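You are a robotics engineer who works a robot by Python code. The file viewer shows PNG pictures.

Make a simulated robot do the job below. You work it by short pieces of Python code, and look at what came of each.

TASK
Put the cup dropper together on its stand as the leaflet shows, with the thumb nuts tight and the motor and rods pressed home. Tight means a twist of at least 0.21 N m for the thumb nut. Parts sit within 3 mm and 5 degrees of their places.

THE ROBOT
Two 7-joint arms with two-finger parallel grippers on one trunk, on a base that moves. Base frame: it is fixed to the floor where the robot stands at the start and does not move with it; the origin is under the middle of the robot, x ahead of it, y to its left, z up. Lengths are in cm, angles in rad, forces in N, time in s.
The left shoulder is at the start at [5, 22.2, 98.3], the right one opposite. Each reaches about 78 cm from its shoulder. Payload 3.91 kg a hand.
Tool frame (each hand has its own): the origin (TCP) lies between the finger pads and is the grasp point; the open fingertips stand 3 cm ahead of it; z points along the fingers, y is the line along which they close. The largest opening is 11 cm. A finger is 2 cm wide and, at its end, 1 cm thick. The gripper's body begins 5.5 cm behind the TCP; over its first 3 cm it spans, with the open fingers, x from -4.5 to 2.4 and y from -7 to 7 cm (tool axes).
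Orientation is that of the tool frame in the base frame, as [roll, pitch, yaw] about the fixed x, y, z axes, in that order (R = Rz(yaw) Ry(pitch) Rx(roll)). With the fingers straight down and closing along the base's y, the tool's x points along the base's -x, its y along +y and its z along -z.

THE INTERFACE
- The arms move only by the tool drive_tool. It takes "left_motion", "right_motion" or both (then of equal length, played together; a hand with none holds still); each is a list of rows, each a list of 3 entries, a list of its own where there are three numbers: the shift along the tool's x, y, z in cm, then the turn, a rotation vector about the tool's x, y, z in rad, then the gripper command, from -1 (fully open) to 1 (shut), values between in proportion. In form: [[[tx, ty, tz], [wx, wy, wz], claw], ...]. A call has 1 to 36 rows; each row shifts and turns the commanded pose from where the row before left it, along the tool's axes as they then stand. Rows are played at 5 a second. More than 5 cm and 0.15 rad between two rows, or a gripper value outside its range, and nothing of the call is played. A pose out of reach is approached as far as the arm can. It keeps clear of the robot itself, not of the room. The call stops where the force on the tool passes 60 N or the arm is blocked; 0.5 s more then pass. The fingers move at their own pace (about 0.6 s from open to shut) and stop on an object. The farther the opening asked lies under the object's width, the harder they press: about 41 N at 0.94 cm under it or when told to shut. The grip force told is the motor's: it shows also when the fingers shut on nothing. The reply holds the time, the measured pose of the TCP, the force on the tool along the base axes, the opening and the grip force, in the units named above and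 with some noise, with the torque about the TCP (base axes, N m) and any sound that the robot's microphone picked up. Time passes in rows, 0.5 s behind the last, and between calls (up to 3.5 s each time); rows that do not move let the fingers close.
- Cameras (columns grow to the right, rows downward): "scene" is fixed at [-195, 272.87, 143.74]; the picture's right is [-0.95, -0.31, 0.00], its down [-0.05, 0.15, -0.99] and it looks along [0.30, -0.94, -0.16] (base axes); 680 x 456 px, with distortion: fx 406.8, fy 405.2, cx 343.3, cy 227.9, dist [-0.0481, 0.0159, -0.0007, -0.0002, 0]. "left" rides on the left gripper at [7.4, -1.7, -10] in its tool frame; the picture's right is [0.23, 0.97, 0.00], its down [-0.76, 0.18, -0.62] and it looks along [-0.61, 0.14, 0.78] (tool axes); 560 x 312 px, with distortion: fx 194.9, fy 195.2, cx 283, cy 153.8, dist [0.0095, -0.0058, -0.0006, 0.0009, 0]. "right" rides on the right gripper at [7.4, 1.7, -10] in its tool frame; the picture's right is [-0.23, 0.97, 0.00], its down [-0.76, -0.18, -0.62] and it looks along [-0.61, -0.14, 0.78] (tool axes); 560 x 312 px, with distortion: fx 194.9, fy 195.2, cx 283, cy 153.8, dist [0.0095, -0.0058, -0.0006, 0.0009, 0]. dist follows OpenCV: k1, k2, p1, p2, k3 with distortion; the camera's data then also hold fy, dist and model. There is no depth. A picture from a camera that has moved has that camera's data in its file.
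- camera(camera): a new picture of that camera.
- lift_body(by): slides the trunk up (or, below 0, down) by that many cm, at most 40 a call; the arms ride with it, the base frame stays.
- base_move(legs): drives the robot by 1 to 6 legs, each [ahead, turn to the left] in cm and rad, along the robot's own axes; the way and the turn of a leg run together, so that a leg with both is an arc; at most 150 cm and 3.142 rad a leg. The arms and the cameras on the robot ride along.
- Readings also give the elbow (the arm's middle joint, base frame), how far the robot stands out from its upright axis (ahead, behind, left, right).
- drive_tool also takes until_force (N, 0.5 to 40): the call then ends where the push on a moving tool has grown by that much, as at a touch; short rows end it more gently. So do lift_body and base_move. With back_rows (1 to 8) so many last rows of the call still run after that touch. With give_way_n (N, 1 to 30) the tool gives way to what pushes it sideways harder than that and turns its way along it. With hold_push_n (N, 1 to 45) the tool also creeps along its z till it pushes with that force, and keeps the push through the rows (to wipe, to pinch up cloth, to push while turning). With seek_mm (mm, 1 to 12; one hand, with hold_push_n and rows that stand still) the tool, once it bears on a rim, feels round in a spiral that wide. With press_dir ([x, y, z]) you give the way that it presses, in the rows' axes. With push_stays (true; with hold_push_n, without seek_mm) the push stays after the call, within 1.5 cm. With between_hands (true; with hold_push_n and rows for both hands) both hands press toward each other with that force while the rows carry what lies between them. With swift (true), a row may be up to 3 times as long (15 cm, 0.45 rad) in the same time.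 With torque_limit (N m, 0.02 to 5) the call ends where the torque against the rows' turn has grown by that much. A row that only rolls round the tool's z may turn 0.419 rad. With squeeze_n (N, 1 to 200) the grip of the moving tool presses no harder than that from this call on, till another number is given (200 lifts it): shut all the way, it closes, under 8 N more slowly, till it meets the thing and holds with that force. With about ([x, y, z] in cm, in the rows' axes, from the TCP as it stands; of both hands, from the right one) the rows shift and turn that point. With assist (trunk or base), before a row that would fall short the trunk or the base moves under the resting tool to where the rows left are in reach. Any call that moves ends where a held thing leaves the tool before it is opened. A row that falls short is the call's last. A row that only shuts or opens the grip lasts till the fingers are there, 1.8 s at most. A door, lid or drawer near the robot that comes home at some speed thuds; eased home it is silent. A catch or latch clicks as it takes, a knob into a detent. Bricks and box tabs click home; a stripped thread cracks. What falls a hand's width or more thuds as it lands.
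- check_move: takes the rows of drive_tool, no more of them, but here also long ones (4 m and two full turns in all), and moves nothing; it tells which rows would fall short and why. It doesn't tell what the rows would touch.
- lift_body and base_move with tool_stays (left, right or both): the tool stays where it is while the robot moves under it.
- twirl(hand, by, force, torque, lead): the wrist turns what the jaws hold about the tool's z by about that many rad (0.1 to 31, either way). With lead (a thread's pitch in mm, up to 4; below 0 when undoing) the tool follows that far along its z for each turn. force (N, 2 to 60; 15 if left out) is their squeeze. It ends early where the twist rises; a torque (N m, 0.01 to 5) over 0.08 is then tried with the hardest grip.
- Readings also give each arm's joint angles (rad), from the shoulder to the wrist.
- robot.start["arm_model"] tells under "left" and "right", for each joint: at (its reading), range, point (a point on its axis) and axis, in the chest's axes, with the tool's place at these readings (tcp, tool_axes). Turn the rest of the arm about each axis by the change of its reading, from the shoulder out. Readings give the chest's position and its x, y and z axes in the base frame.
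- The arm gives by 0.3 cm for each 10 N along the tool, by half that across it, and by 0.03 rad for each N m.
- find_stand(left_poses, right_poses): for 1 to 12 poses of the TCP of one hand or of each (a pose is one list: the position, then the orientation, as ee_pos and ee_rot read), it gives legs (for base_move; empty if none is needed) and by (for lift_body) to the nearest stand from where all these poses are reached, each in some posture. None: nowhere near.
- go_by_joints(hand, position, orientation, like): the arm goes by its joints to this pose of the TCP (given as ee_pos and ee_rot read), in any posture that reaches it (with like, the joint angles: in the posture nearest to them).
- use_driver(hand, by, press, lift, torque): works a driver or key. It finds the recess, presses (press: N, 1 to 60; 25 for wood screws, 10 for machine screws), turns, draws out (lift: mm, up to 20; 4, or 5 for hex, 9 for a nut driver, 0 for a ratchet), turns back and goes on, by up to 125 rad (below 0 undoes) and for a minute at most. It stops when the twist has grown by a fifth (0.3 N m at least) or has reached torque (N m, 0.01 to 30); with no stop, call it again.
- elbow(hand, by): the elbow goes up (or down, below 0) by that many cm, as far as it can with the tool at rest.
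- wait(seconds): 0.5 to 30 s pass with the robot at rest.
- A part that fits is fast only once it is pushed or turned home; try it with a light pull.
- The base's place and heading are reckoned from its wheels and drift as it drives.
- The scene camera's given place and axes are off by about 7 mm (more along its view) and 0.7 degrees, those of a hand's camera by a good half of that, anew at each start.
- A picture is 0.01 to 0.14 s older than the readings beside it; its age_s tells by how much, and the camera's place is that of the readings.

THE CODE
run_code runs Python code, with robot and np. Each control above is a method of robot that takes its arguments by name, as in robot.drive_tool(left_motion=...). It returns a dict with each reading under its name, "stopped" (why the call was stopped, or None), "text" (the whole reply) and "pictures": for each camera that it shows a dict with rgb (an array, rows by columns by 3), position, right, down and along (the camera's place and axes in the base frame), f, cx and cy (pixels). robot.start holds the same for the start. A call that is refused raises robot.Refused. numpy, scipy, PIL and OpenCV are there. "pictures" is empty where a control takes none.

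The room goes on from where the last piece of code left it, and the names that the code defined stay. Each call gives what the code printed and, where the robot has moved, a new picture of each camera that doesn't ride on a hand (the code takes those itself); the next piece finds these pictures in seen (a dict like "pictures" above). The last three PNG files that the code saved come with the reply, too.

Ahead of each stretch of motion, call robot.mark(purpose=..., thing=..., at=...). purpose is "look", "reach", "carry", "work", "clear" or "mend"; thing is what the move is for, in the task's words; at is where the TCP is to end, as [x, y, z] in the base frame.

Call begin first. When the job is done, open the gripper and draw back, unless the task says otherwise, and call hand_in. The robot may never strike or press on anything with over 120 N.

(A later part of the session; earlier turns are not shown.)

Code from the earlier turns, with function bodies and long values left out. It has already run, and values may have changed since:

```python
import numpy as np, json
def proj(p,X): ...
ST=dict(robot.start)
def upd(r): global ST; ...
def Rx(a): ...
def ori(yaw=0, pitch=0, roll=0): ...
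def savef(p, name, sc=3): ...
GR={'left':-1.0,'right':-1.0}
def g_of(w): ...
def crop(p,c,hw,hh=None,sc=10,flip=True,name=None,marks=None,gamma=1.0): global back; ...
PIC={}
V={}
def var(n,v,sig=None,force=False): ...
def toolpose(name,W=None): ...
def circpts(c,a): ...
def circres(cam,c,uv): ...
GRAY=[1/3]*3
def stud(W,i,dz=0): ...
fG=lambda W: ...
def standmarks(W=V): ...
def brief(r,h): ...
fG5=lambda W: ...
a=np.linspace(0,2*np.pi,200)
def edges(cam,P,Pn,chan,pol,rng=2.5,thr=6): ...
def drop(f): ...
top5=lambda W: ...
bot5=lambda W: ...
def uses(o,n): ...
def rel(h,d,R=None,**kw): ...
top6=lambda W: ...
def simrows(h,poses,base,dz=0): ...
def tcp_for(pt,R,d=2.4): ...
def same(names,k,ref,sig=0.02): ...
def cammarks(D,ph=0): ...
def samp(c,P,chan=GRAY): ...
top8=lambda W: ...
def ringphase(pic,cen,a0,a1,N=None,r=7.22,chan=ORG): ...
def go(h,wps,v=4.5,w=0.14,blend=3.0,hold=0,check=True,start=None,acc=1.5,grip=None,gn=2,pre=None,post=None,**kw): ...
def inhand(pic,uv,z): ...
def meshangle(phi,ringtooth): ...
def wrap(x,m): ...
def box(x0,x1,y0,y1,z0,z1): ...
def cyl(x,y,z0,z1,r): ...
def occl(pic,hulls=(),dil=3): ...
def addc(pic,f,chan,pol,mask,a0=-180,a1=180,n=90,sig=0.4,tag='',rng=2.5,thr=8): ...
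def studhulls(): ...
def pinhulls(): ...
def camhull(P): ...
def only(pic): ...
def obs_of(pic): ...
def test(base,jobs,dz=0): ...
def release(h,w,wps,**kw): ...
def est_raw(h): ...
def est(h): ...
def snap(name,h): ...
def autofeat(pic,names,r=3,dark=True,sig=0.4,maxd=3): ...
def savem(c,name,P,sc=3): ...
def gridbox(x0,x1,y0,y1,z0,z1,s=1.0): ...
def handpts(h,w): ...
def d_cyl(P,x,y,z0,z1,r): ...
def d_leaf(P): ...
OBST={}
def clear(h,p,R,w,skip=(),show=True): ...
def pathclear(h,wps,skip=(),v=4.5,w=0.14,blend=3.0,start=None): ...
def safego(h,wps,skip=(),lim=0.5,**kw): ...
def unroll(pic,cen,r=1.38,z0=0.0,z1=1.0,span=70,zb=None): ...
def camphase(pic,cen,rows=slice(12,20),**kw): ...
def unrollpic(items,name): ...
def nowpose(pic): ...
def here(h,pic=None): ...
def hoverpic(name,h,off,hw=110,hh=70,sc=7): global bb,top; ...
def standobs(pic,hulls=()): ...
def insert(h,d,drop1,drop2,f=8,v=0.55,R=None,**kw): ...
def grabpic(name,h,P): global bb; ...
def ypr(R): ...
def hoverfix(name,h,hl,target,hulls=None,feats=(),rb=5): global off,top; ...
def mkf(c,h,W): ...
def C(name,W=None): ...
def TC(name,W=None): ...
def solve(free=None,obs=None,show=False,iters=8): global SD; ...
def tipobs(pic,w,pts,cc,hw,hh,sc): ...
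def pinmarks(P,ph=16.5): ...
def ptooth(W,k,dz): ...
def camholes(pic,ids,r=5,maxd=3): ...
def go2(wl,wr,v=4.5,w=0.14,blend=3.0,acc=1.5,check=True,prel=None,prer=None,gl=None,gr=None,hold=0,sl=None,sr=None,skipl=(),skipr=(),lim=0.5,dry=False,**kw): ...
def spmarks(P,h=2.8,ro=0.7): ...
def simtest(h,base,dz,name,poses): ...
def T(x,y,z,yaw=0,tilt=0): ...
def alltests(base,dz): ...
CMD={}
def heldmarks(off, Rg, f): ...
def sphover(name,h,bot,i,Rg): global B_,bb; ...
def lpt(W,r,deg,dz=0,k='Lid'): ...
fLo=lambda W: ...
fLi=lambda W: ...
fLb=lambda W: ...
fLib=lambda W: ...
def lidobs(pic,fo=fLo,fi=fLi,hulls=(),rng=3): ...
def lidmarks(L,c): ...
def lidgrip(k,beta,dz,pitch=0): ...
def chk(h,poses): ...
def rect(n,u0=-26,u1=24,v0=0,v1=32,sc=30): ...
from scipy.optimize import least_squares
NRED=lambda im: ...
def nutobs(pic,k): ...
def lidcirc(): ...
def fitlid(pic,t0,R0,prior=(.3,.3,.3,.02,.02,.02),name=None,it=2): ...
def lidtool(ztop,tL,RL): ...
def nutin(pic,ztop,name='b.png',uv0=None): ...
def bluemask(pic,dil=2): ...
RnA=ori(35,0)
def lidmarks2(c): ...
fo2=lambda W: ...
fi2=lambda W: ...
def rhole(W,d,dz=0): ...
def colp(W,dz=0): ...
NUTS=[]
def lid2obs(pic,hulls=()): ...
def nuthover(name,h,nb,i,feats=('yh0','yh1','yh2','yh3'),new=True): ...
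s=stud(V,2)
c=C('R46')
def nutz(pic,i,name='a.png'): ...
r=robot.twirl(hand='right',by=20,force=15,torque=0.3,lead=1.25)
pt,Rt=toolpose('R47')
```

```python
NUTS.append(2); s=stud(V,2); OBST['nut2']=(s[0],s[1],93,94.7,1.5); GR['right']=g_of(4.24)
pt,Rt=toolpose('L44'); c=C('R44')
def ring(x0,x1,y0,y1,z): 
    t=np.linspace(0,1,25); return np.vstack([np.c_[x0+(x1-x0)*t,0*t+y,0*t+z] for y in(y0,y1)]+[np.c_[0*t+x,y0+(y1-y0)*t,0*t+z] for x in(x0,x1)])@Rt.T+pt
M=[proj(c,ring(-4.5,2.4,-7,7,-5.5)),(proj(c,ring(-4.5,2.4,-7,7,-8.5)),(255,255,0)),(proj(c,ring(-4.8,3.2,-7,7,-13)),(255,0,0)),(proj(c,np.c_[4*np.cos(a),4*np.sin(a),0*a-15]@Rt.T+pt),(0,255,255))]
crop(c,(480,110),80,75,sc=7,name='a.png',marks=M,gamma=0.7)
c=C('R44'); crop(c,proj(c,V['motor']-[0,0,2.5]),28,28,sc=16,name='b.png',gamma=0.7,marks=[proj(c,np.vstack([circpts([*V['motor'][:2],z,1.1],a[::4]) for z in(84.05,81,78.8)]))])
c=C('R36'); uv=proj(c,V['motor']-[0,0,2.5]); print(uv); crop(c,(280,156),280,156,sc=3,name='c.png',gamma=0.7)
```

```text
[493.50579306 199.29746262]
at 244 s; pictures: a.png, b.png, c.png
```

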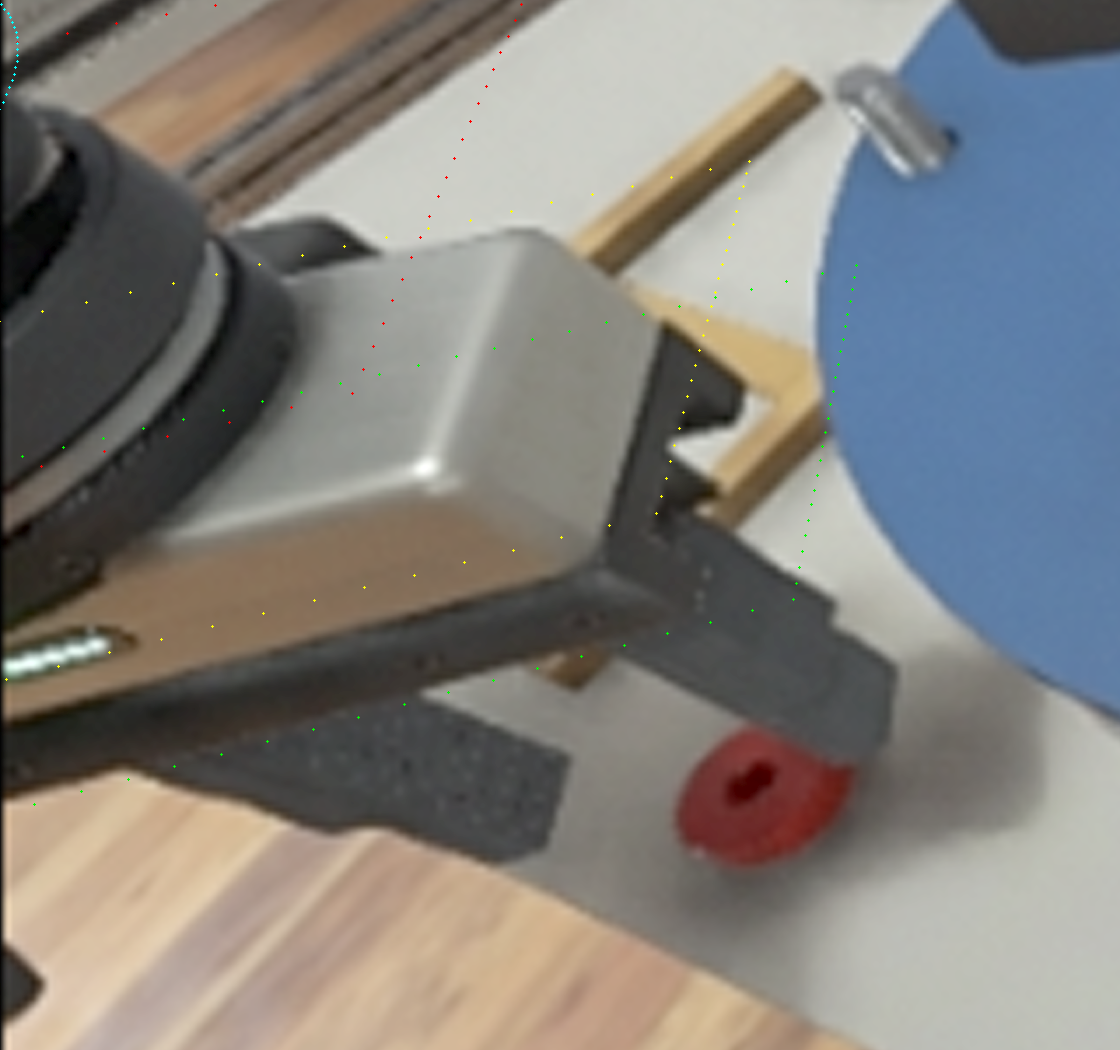

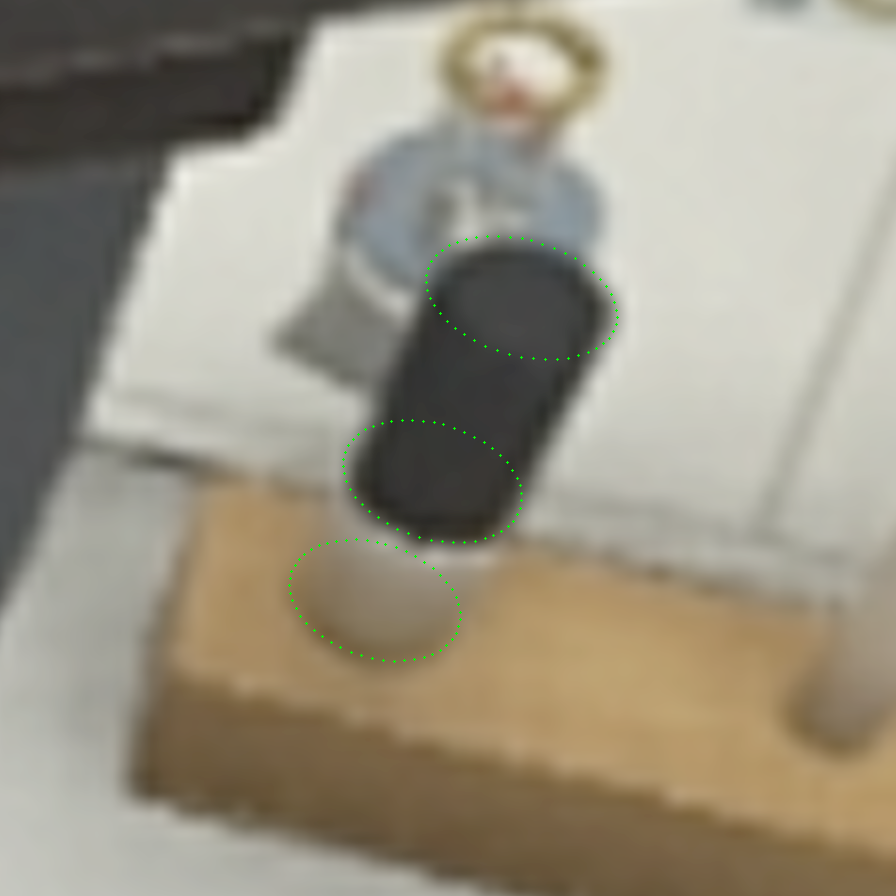

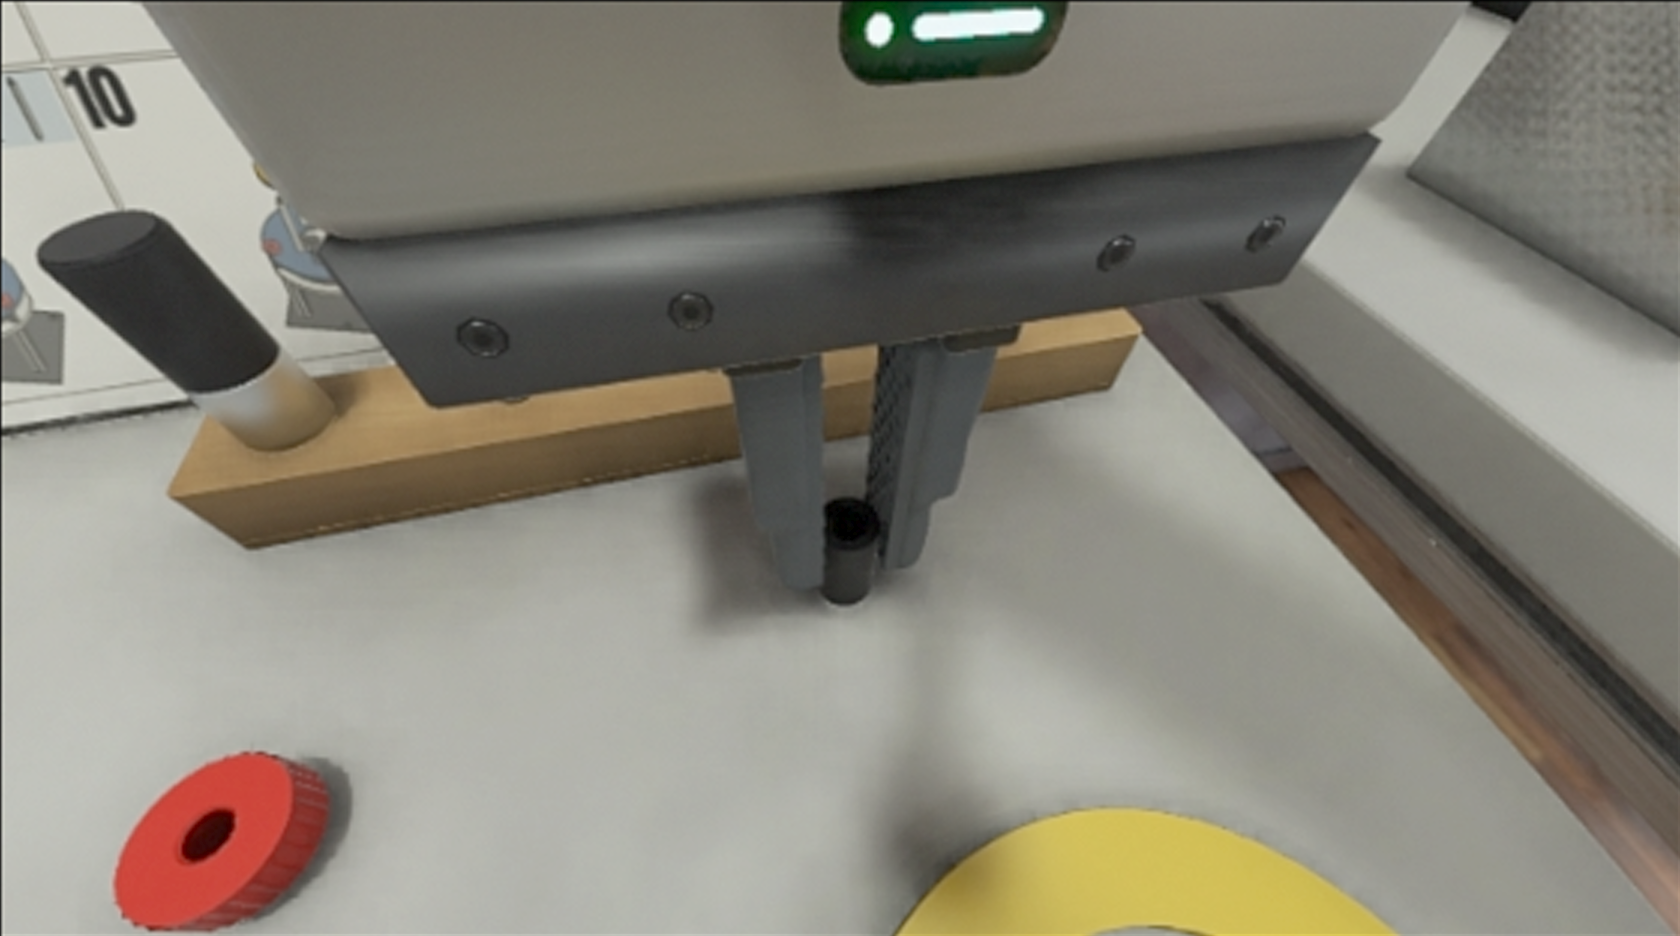

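```python
def cylfit(pics,x0,ztop,zlo,r0,chan,pol,rng=3):
    pass
# motor axis from its black body's silhouette
var('mot',[88.86,-22.15],[1,1]); var('zmot',[84.05],[.5]); var('rmot',[1.1],[.1])
def motobs(pic):
    c=C(pic); uv=proj(c,[*V['mot'],83.5]); m=occl(pic,[cyl(V['S'][0],V['S'][1],88.4,94,11)])
    if not(12<uv[0]<548 and 12<uv[1]<300) or m[int(uv[1]),int(uv[0])] or c['rgb'][int(uv[1]),int(uv[0])].sum()>260: return
    cp=c['position']; a0=np.degrees(np.arctan2(cp[1]-V['mot'][1],cp[0]-V['mot'][0])); dist=np.linalg.norm(cp-[*V['mot'],84])
    if dist>42: return
    n=len(addc(pic,lambda W:[*W['mot'],W['zmot'][0],W['rmot'][0]],GRAY,1,m,a0+95,a0+265,n=16,tag='mottop',thr=12,rng=2.5)); print(pic,n,round(dist),end=' | ')
for pic in PIC:
    if PIC[pic]['stand']>=1: motobs(pic)
solve(); print(); print(V['mot'],V['zmot'],V['rmot'],SD['mot'],SD['zmot'])
RM=ori(-80,0); gM=tcp_for([*V['mot'],V['zmot'][0]-2.5],RM,2.9)
pl,Rl=here('left','L44'); pr,Rr=est('right'); o4=g_of(4.4)
gA=tcp_for([*V['nA'],76.06+0.35],RnA,2.9)
wl=[(gA+[0,0,1.2],RnA,g_of(4.6)),(gA,RnA,g_of(4.2))]
wr=[(pr+[0,0,3],Rr,GR['right']),(pr+[9,-6,4.5],ori(-160,0),o4),(gM+[-3,1,14],ori(-100,0),o4),(gM+[0,0,9],RM,o4),(gM+[0,0,4.2],RM,o4)]
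go2(wl,wr,v=3.8,w=0.145,acc=2,gl=1,sl=(pl,Rl),sr=(pr,Rr),skipl=('nutA',),skipr=('nut2','stud2'),dry=True)
```

```text
R3 9 40 | R5 9 40 | R6 9 40 | R7 9 40 | R8 9 40 | R10 9 40 | R11 9 40 | R12 8 40 | R13 16 38 | L14 15 27 | L22 16 37 | L23 15 36 | R32 16 13 | R33 16 36 | R34 16 37 | R36 14 19 | R44 16 42 | R45 16 40 | 
[ 88.93198456 -22.20882367] [84.07551746] [1.02180779] [0.03822761 0.02974488] [0.05688051]
left clear [(0.61, 'table'), (2.71, 'nutB'), (2.93, 'plate'), (3.08, 'lidS')]
right clear [(1.07, 'lidS'), (1.76, 'motor'), (2.27, 'rod0'), (3.58, 'collar'), (4.82, 'plate')]
hands apart 30.3 rows 22
every row is in reach
at 244 s; pictures: scene
```

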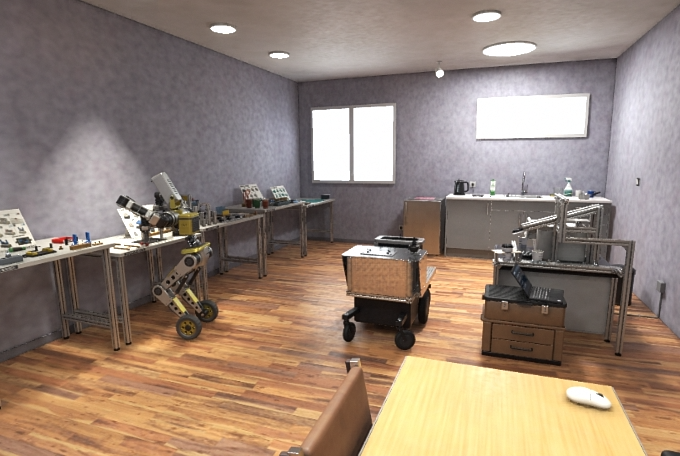

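```python
robot.mark(purpose='reach',thing='second thumb nut (right hand draws off the first nut toward the motor)',at=[float(x) for x in gA])
r=go2(wl,wr,v=3.8,w=0.145,acc=2,gl=1,sl=(pl,Rl),sr=(pr,Rr),skipl=('nutA',),skipr=('nut2','stud2'))
snap('L45','left'); snap('R48','right')
P,nL=nutin('L45',77.48); print(P,nL)
motobs('R48'); solve(); c=C('R48'); print(V['mot'],V['zmot'],V['rmot'],np.round(V['pic_R48'],3))
crop(c,(280,156),280,156,sc=3,name='a.png',gamma=0.7,marks=[proj(c,np.vstack([circpts([*V['mot'],z,V['rmot'][0]],a[::4]) for z in(V['zmot'][0],81,78.85)]))])
```

```text
left clear [(0.61, 'table'), (2.71, 'nutB'), (2.93, 'plate'), (3.08, 'lidS')]
right clear [(1.07, 'lidS'), (1.76, 'motor'), (2.27, 'rod0'), (3.58, 'collar'), (4.82, 'plate')]
hands apart 30.3 rows 22
left t 249.3 pos [57.75 13.25 79.44] ypr [35.2 -0.  -0. ] F [-0.3, 0.2, -0.2] T [-0.02, 0.0, 0.0] w 2.72 gf 41.0 stopped: None
   q [2.157, 0.393, -2.119, 2.339, -1.344, 1.004, -1.033] elbow [53.79, 37.46, 113.47] chest [33.01, -0.31, 98.68]
   >> stops so far: 1
   est-aim [-0.15 -0.17  0.06] [ 0.02 -0.05  0.29]
right t 249.3 pos [ 88.66 -22.11  88.9 ] ypr [-80.2  -0.2   0.1] F [0.8, 0.4, -1.0] T [0.01, 0.02, 0.01] w 4.35 gf 0.1 stopped: None
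   q [1.904, 0.969, -1.763, 1.456, -1.395, 1.674, -1.03] elbow [65.35, -39.28, 104.35] chest [33.01, -0.31, 98.68]
   >> stops so far: 1
   est-aim [-0.23 -0.02  0.18] [ 0.08 -0.1  -0.09]
[57.98775407 13.38549249 77.48      ] [-2.64863244e-01  7.44739045e-04  1.88860004e+00]
R48 15 17 | [ 88.90919725 -22.21200247] [84.08012939] [1.02362057] [ 0.032  0.026 -0.02   0.    -0.     0.   ]
at 249 s; pictures: scene, b.png, a.png
```

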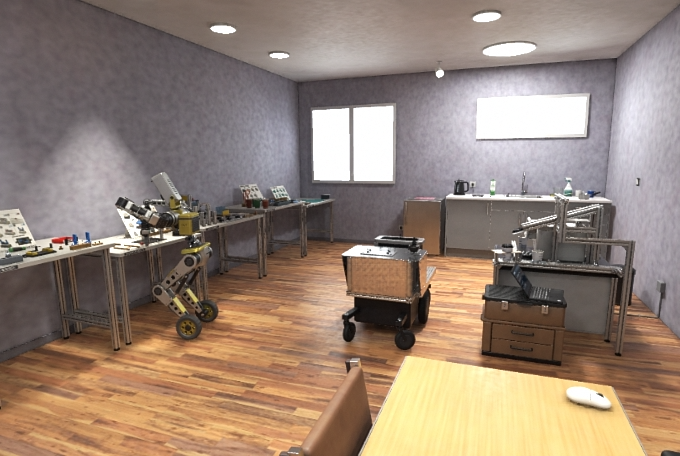

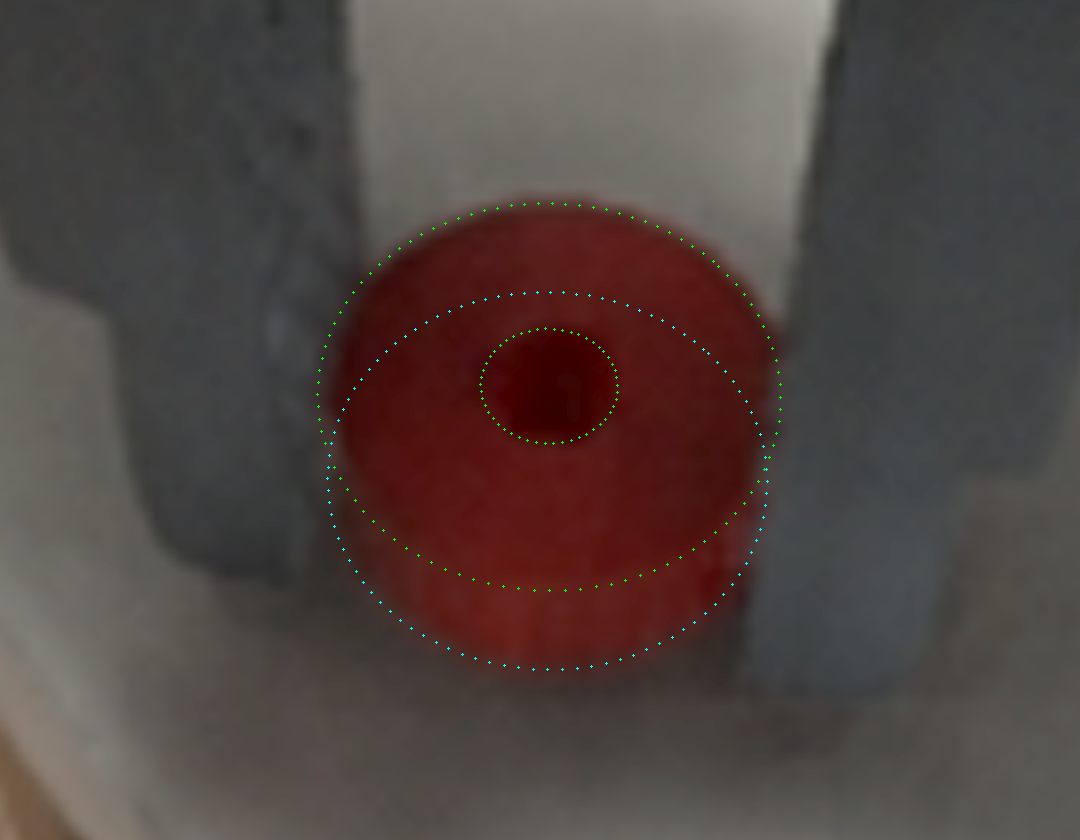

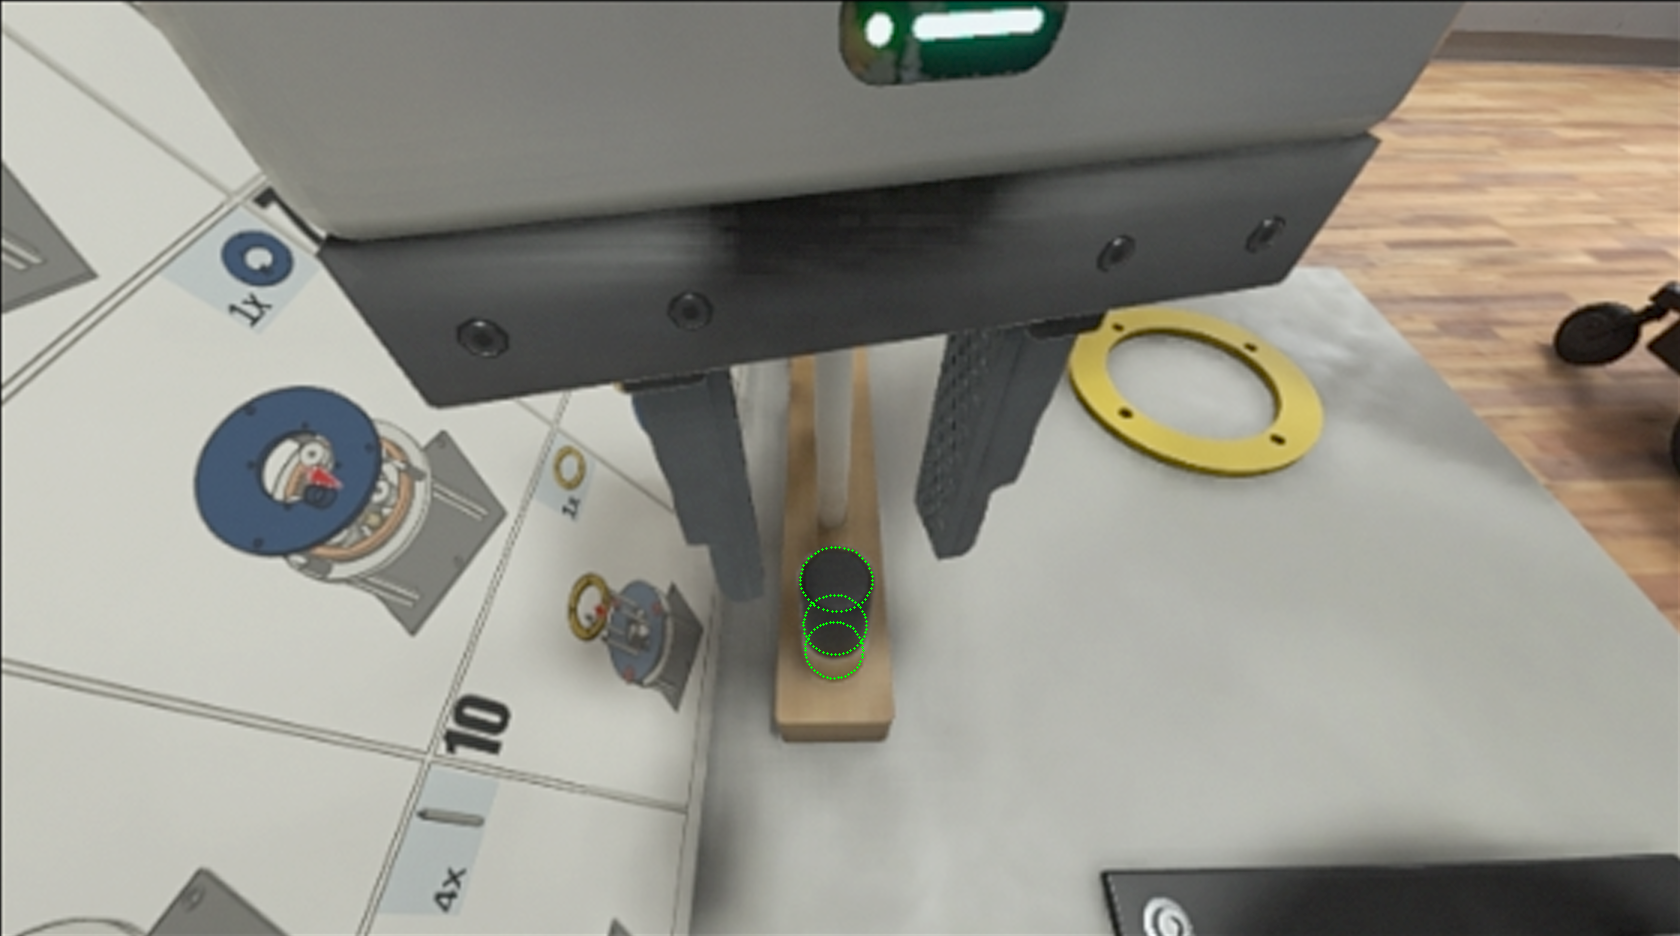

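```python
OBST.pop('nutA'); OBST['motor']=(*V['mot'],75,84.15,1.1)
nbL=nL+[-0.02,0,1.45]
Rn0=ori(70,0); tgt=stud(V,0,5.28+0.6)-Rn0@nbL
pl,Rl=est('left'); pr,Rr=here('right','R48'); gM=tcp_for([*V['mot'],V['zmot'][0]-2.5],RM,2.9)
wl=[(pl+[0,0,5],Rl,1),(pl+[0.5,0,19],ori(45,0),1),(tgt+[-5,4,3],Rn0,1),(tgt+[0,0,1.6],Rn0,1),(tgt,Rn0,1)]
wr=[(gM+[0,0,1.5],RM,g_of(4.0)),(gM,RM,g_of(3.6))]
robot.mark(purpose='carry',thing='second thumb nut over the far stud (right hand reaches down to the motor)',at=[float(x) for x in tgt])
r=go2(wl,wr,v=3.8,acc=2.5,hold=1,sl=(pl,Rl),sr=(pr,Rr),skipl=('table',),skipr=('motor',))
d=nuthover('L46','left',nbL,0); savef(C('L46'),'b.png'); snap('R49','right')
```

```text
left clear [(0.87, 'stud0'), (2.19, 'stud1'), (2.47, 'lidS'), (2.97, 'plate'), (4.27, 'nutB')]
right clear [(0.63, 'rod0'), (2.48, 'rack'), (3.95, 'leaf'), (5.78, 'table'), (6.15, 'rod1')]
hands apart 24.5 rows 17
CHECK: left hand would fall short: row 15 (row 15: joint 2 at its end (1 is at the shoulder); short by 0.9 cm and 0.0 rad; the last pose is in reach with the trunk moved by 15.0 cm; with assist the robot looks for a place from which the rows are in reach)
Traceback (most recent call last):
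  File "code117", line 9, in <module>
    r=go2(wl,wr,v=3.8,acc=2.5,hold=1,sl=(pl,Rl),sr=(pr,Rr),skipl=('table',),skipr=('motor',))
  File "code71", line 21, in go2
    if not okcheck(c): print('CHECK:',c['text']); raise RuntimeError('unreachable')
                                                  ^^^^^^^^^^^^^^^^^^^^^^^^^^^^^^^^^
RuntimeError: unreachable
at 249 s; pictures: scene
```

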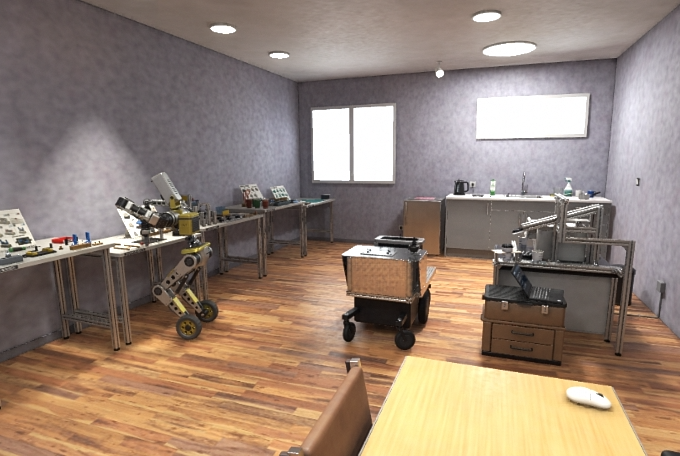

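```python
base=(33.0,-0.3,np.degrees(0.233)); s0=stud(V,0); s1=stud(V,1); cl=colp(V)
print([np.round(rhole(V,d),2) for d in(45,135,225,315)],np.round(cl,2))
for dz in(3,6,9,12,15):
    print('dz',dz)
    print('  ',simtest('left',base,dz,'stud0',[T(58,13.4,98,45),T(75,0,101,70),T(s0[0],s0[1],99.5,70),T(s0[0],s0[1],96.3,70),T(s0[0],s0[1],96.3,0),T(s0[0],s0[1],96.3,100)]))
    print('  ',simtest('left',base,dz,'nutB',[T(66,12,98,-20,5),T(65,11.7,90,-55,10),T(65,11.7,79.3,-55,10),T(65,11.7,98,-40,10),T(s1[0],s1[1],99,0,10),T(s1[0],s1[1],96.3,30,0)]))
    print('  ',simtest('right',base,dz,'motor',[T(88.9,-22.2,84.5,-80),T(88.9,-22.2,97,-80),T(cl[0],cl[1],103,-20),T(cl[0],cl[1],98,-20)]))
    for k,dd in enumerate((45,135,225,315)):
        h=rhole(V,dd); y=-28-5.8*k
        print('  ',simtest('right',base,dz,'rod%d'%k,[T(88.3,y,96,-30),T(88.3,y,90.5,-30),T(85,y,108,-30),T(h[0],h[1],109,-10),T(h[0],h[1],104.5,-10)]))
```

```text
[array([73.71, -0.31, 93.09]), array([6.624e+01, 6.000e-02, 9.309e+01]), array([65.87, -7.41, 93.09]), array([73.34, -7.78, 93.09])] [63.83 -3.56 93.09]
dz 3
   stud0:ok
   nutB:ok
   motor:ok
   rod0:ok
   rod1:ok
   rod2:ok
   rod3:ok
dz 6
   stud0:ok
   nutB:ok
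   motor:ok
   rod0:ok
   rod1:ok
   rod2:ok
   rod3:ok
dz 9
   stud0:ok
   nutB:ok
   motor:ok
   rod0:ok
   rod1:ok
   rod2:ok
   rod3:ok
dz 12
   stud0:ok
   nutB:ok
   motor:ok
   rod0:ok
   rod1:ok
   rod2:ok
   rod3:ok
dz 15
   stud0:ok
   nutB:ok
   motor:ok
   rod0:ok
   rod1:ok
   rod2:ok
   rod3:ok
at 249 s; pictures: scene
```

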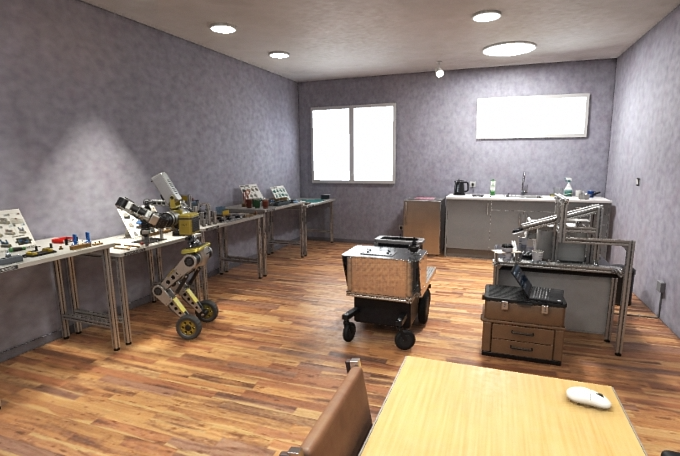

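```python
robot.mark(purpose='carry',thing='second thumb nut up, with the trunk, toward the far stud',at=[float(x) for x in est('left')[0]+[0,0,10]])
r=upd(robot.lift_body(by=10,tool_stays='right')); brief(r,'left'); brief(r,'right'); CMD['left']=CMD['right']=None
print(ST['robot x, y, heading'],ST['chest position'],ST['chest axes'])
var('st4',V['st3'],[.15,.15,.003]); STAND=4
snap('R49','right'); snap('L46','left'); autofeat('R49',['yh0','yh1','yh2','yh3'],r=3,maxd=2.5); motobs('R49'); solve(); print(V['st4'],V['st3'],np.round(V['pic_R49'],3))
c=C('R49'); crop(c,(280,156),280,156,sc=3,name='a.png',gamma=0.7,marks=[proj(c,np.vstack([circpts([*V['mot'],z,V['rmot'][0]],a[::4]) for z in(V['zmot'][0],81,78.85)]))]); savef(C('L46'),'b.png')
```

```text
left t 251.3 pos [57.74 13.39 89.34] ypr [35.2 -0.  -0. ] F [-0.7, 0.4, 0.4] T [-0.01, -0.03, 0.01] w 2.72 gf 40.8 stopped: None
   q [2.164, 0.393, -2.119, 2.34, -1.335, 1.002, -1.037] elbow [53.67, 37.52, 123.31] chest [32.96, -0.19, 108.4]
   >> stops so far: 1
right t 251.3 pos [ 88.65 -22.21  88.65] ypr [-80.2  -0.1   0.1] F [0.6, -0.5, -0.2] T [0.03, -0.01, 0.0] w 4.35 gf 0.0 stopped: None
   q [1.731, 0.99, -1.831, 1.501, -1.475, 1.449, -1.012] elbow [65.97, -39.78, 111.08] chest [32.96, -0.19, 108.4]
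   >> stops so far: 1
[32.98, -0.31, 0.233] [32.96, -0.19, 108.4] [[0.9726, 0.2326, 0.0], [-0.2326, 0.9726, 0.0], [0.0, 0.0, 1.0]]
   yh0 [-1.6  0.2]   yh3 [-1.2  0.1]
R49 14 17 | [ 0.05271514 -0.10319843  0.00241024] [ 0.03533074 -0.05025977  0.00080092] [ 0.002 -0.006 -0.03   0.    -0.001  0.   ]
at 251 s; pictures: scene, a.png, b.png
```

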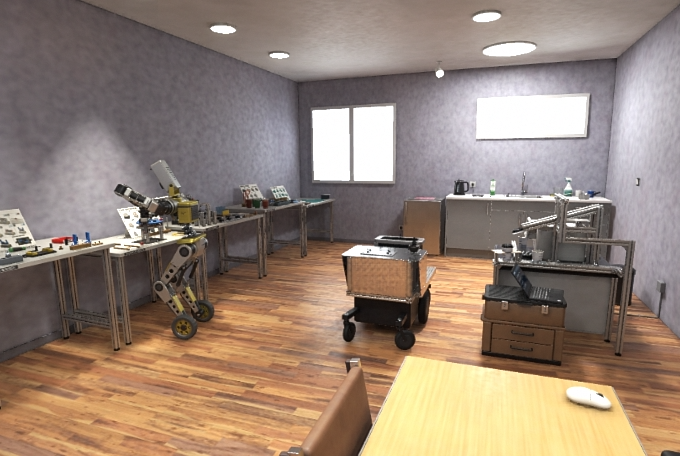

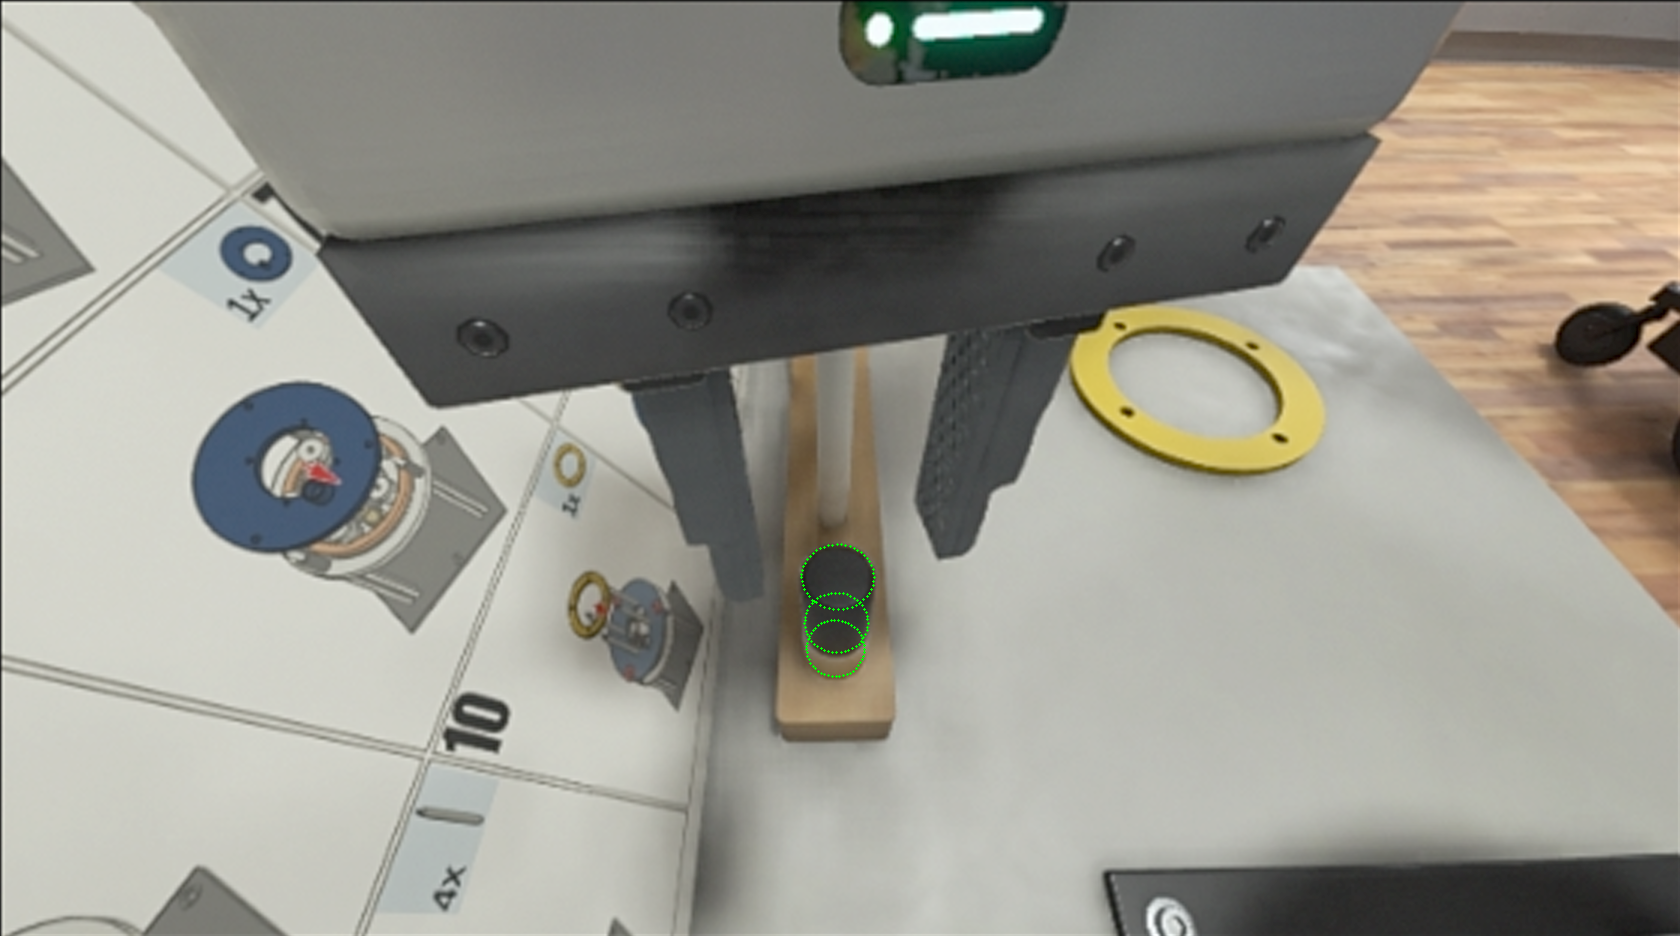

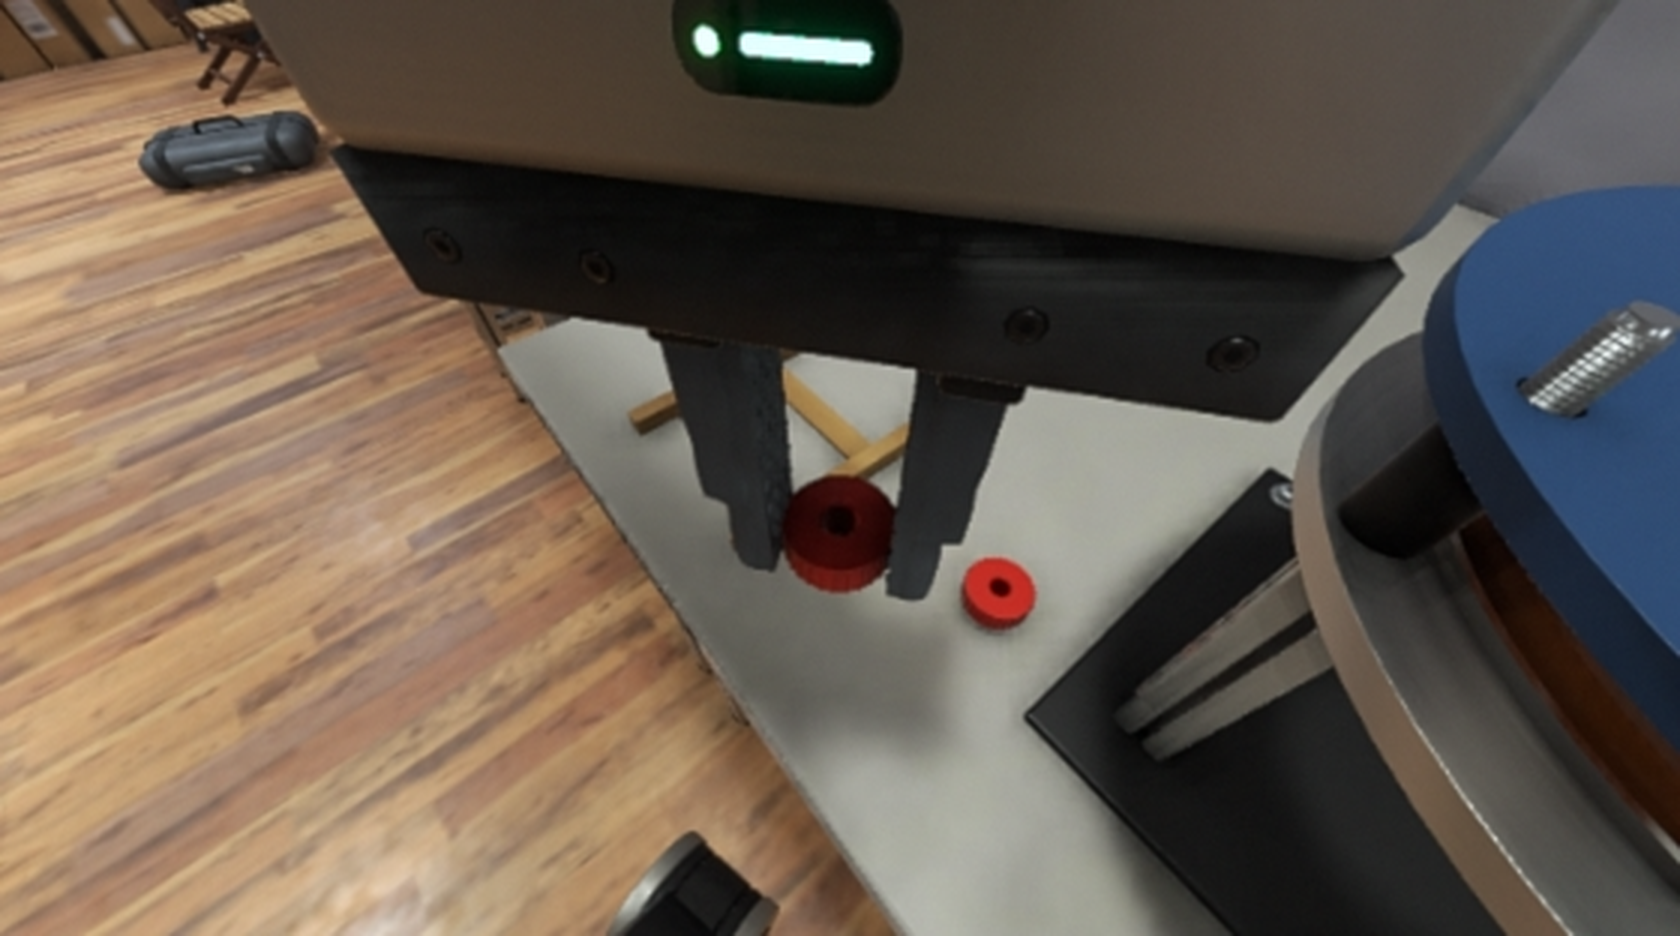

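```python
pl,Rl=est('left'); pr,Rr=toolpose('R49'); gM=tcp_for([*V['mot'],V['zmot'][0]-2.4],RM,2.9); tgt=stud(V,0,5.28+0.6)-Rn0@nbL
wl=[(pl+[0.5,0,10],ori(42,0),1),(tgt+[-5,4,3],Rn0,1),(tgt+[0,0,1.6],Rn0,1),(tgt,Rn0,1)]
wr=[(gM+[0,0,1.5],RM,g_of(4.0)),(gM,RM,g_of(3.6))]
robot.mark(purpose='carry',thing='second thumb nut over the far stud (right hand reaches down to the motor)',at=[float(x) for x in tgt])
r=go2(wl,wr,v=3.8,acc=2.5,hold=1,sl=(pl,Rl),sr=(pr,Rr),skipl=('table',),skipr=('motor',))
d=nuthover('L47','left',nbL,0); savef(C('L47'),'b.png'); snap('R50','right')
```

```text
left clear [(0.87, 'stud0'), (2.47, 'lidS'), (2.66, 'stud1'), (6.22, 'plate'), (7.32, 'collar')]
right clear [(0.64, 'rod0'), (2.57, 'rack'), (3.99, 'leaf'), (5.87, 'table'), (6.14, 'rod1')]
hands apart 24.5 rows 14
left t 254.3 pos [79.26 -4.52 98.66] ypr [69.6 -0.1 -0.1] F [-0.6, -0.5, 1.4] T [0.01, -0.01, 0.02] w 2.72 gf 41.3 stopped: None
   q [2.018, -0.356, -1.963, 0.885, -0.899, 1.45, -1.049] elbow [59.64, 16.21, 119.95] chest [33.07, -0.14, 108.7]
   >> stops so far: 1
   est-aim [ 0.03 -0.11  0.06] [-0.05 -0.14 -0.3 ]
right t 254.3 pos [ 88.79 -22.24  84.68] ypr [-80.4   0.1  -0.3] F [-0.7, 0.2, 0.8] T [0.01, 0.0, -0.01] w 3.57 gf 0.1 stopped: None
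   q [1.646, 0.974, -1.85, 1.473, -1.504, 1.365, -1.021] elbow [66.16, -39.16, 109.37] chest [33.07, -0.14, 108.7]
   >> stops so far: 1
   est-aim [ 0.04 -0.08  0.1 ] [-0.11  0.31 -0.1 ]
L47 rim 37 30 45 [0.4 0.5] 135 [1.  0.2] 225 [ 1.  -0.3] 315 [0.2 0. ] 

need [-0.05  0.12] over stud 0.63 pose-cmd [ 0.04 -0.11  0.03] [69.6 -0.  -0.2] pic [ 0.   -0.   -0.04] lid [ 6.9788e+01 -3.8610e+00  9.3109e+01 -4.9000e-02]
at 254 s; pictures: scene, a.png, b.png
```

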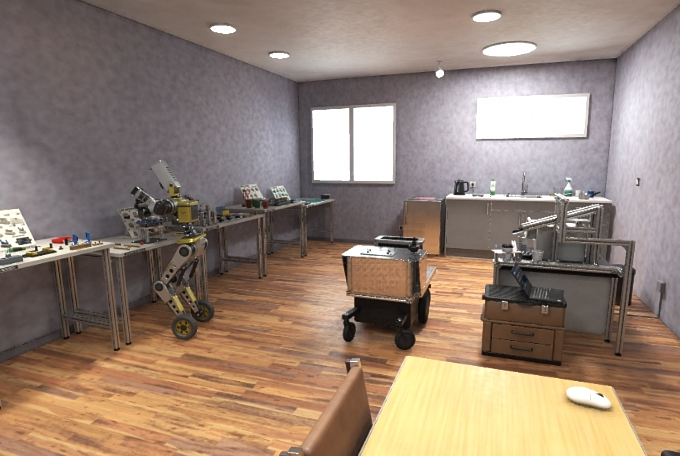

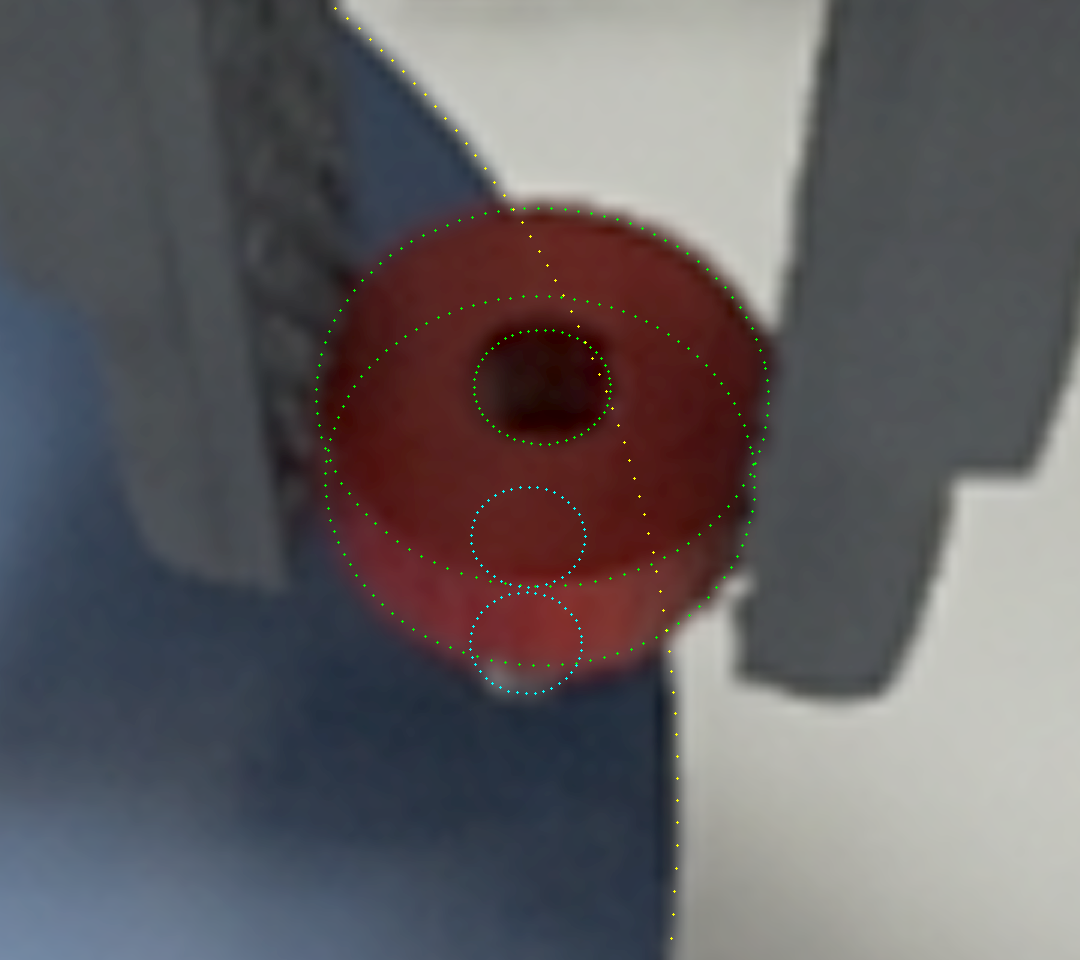

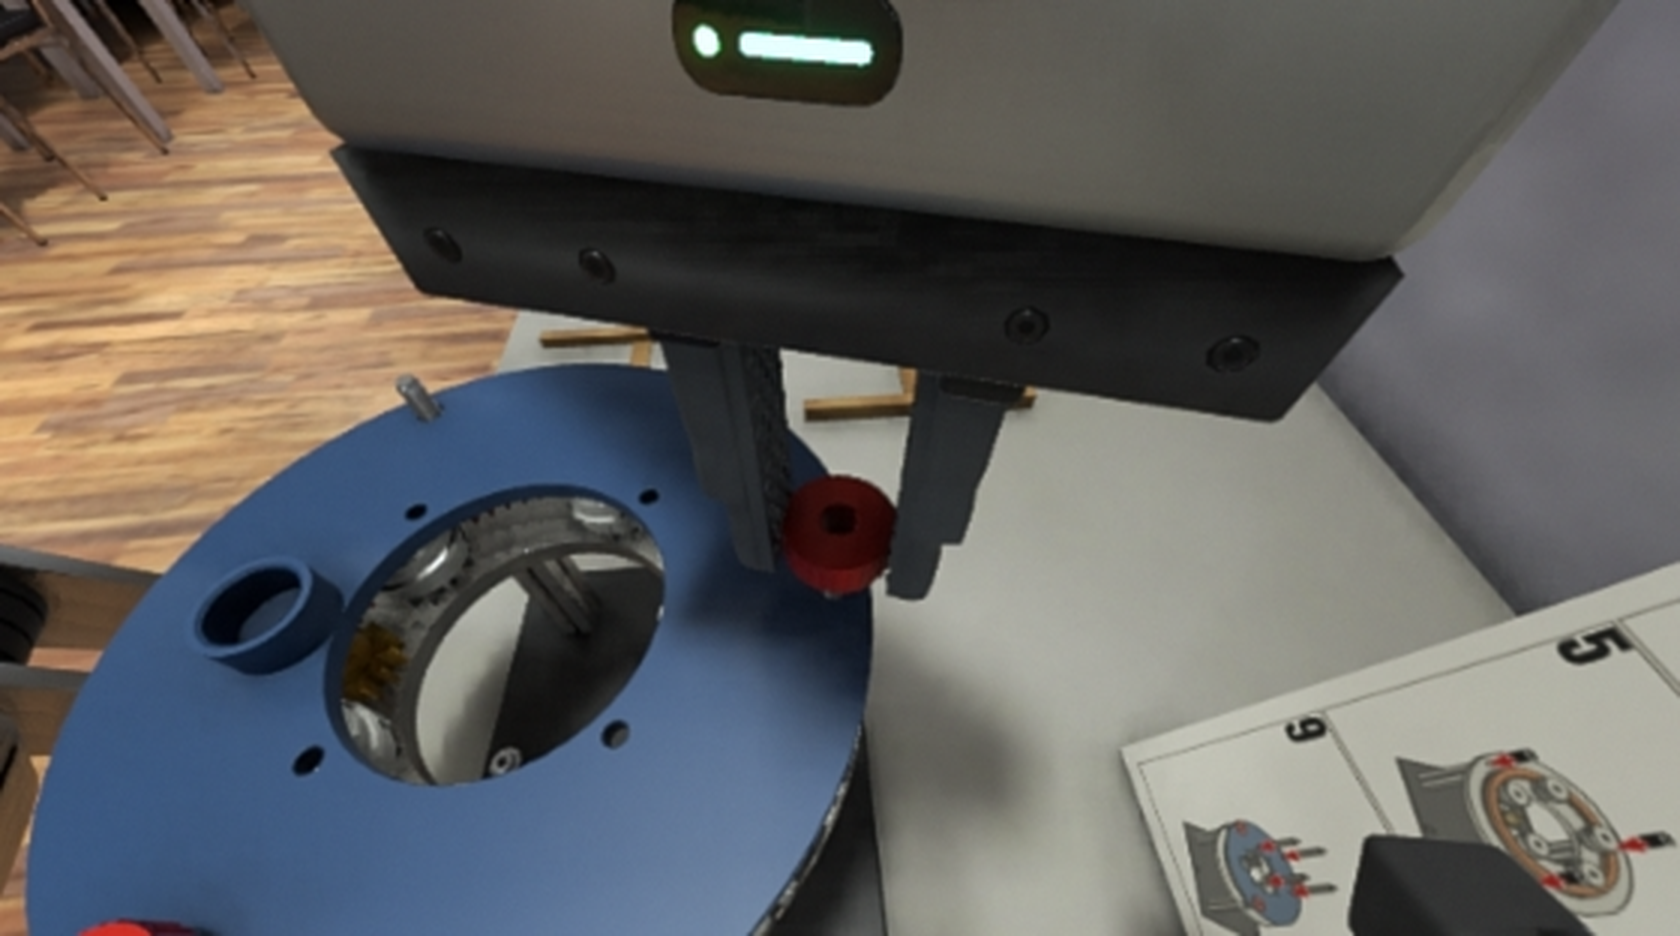

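```python
robot.mark(purpose='carry',thing='second thumb nut onto the far stud',at=[float(x) for x in est('left')[0]+[-0.05,0.06,-1.7]])
r=insert('left',(-0.05,0.06),0.4,2.1,f=5,v=0.35)
snap('L48','left'); pt,Rt=toolpose('L48'); B=pt+Rt@nbL; print('nut bottom rel stud top',np.round(B-stud(V,0,5.28),2))
c=C('L48'); crop(c,proj(c,B),45,40,sc=12,name='a.png',gamma=0.65)
```

```text
left t 255.8 pos [79.24 -4.47 97.99] ypr [69.4  0.2 -0.2] F [0.9, 2.8, 0.3] T [0.09, 0.0, 0.01] w 2.72 gf 41.0 stopped: stopped in row 5 (left hand): the force on the tool changed by as much as was asked; the commanded pose now lies on the row's line, as far along as the tool got
   q [2.012, -0.351, -1.972, 0.908, -0.904, 1.433, -1.038] elbow [59.83, 16.91, 119.73] chest [33.08, -0.13, 108.69]
   >> stops so far: 1
   >> stopped in row 5 (left hand): the force on the tool changed by as much as was asked; the commanded pose now lies on the row's line, as far along as the tool got
   est-aim [0.02 0.08 1.37] [ 0.24 -0.04 -0.06]
nut bottom rel stud top [ 0.02  0.04 -0.07]
at 256 s; pictures: scene, a.png
```

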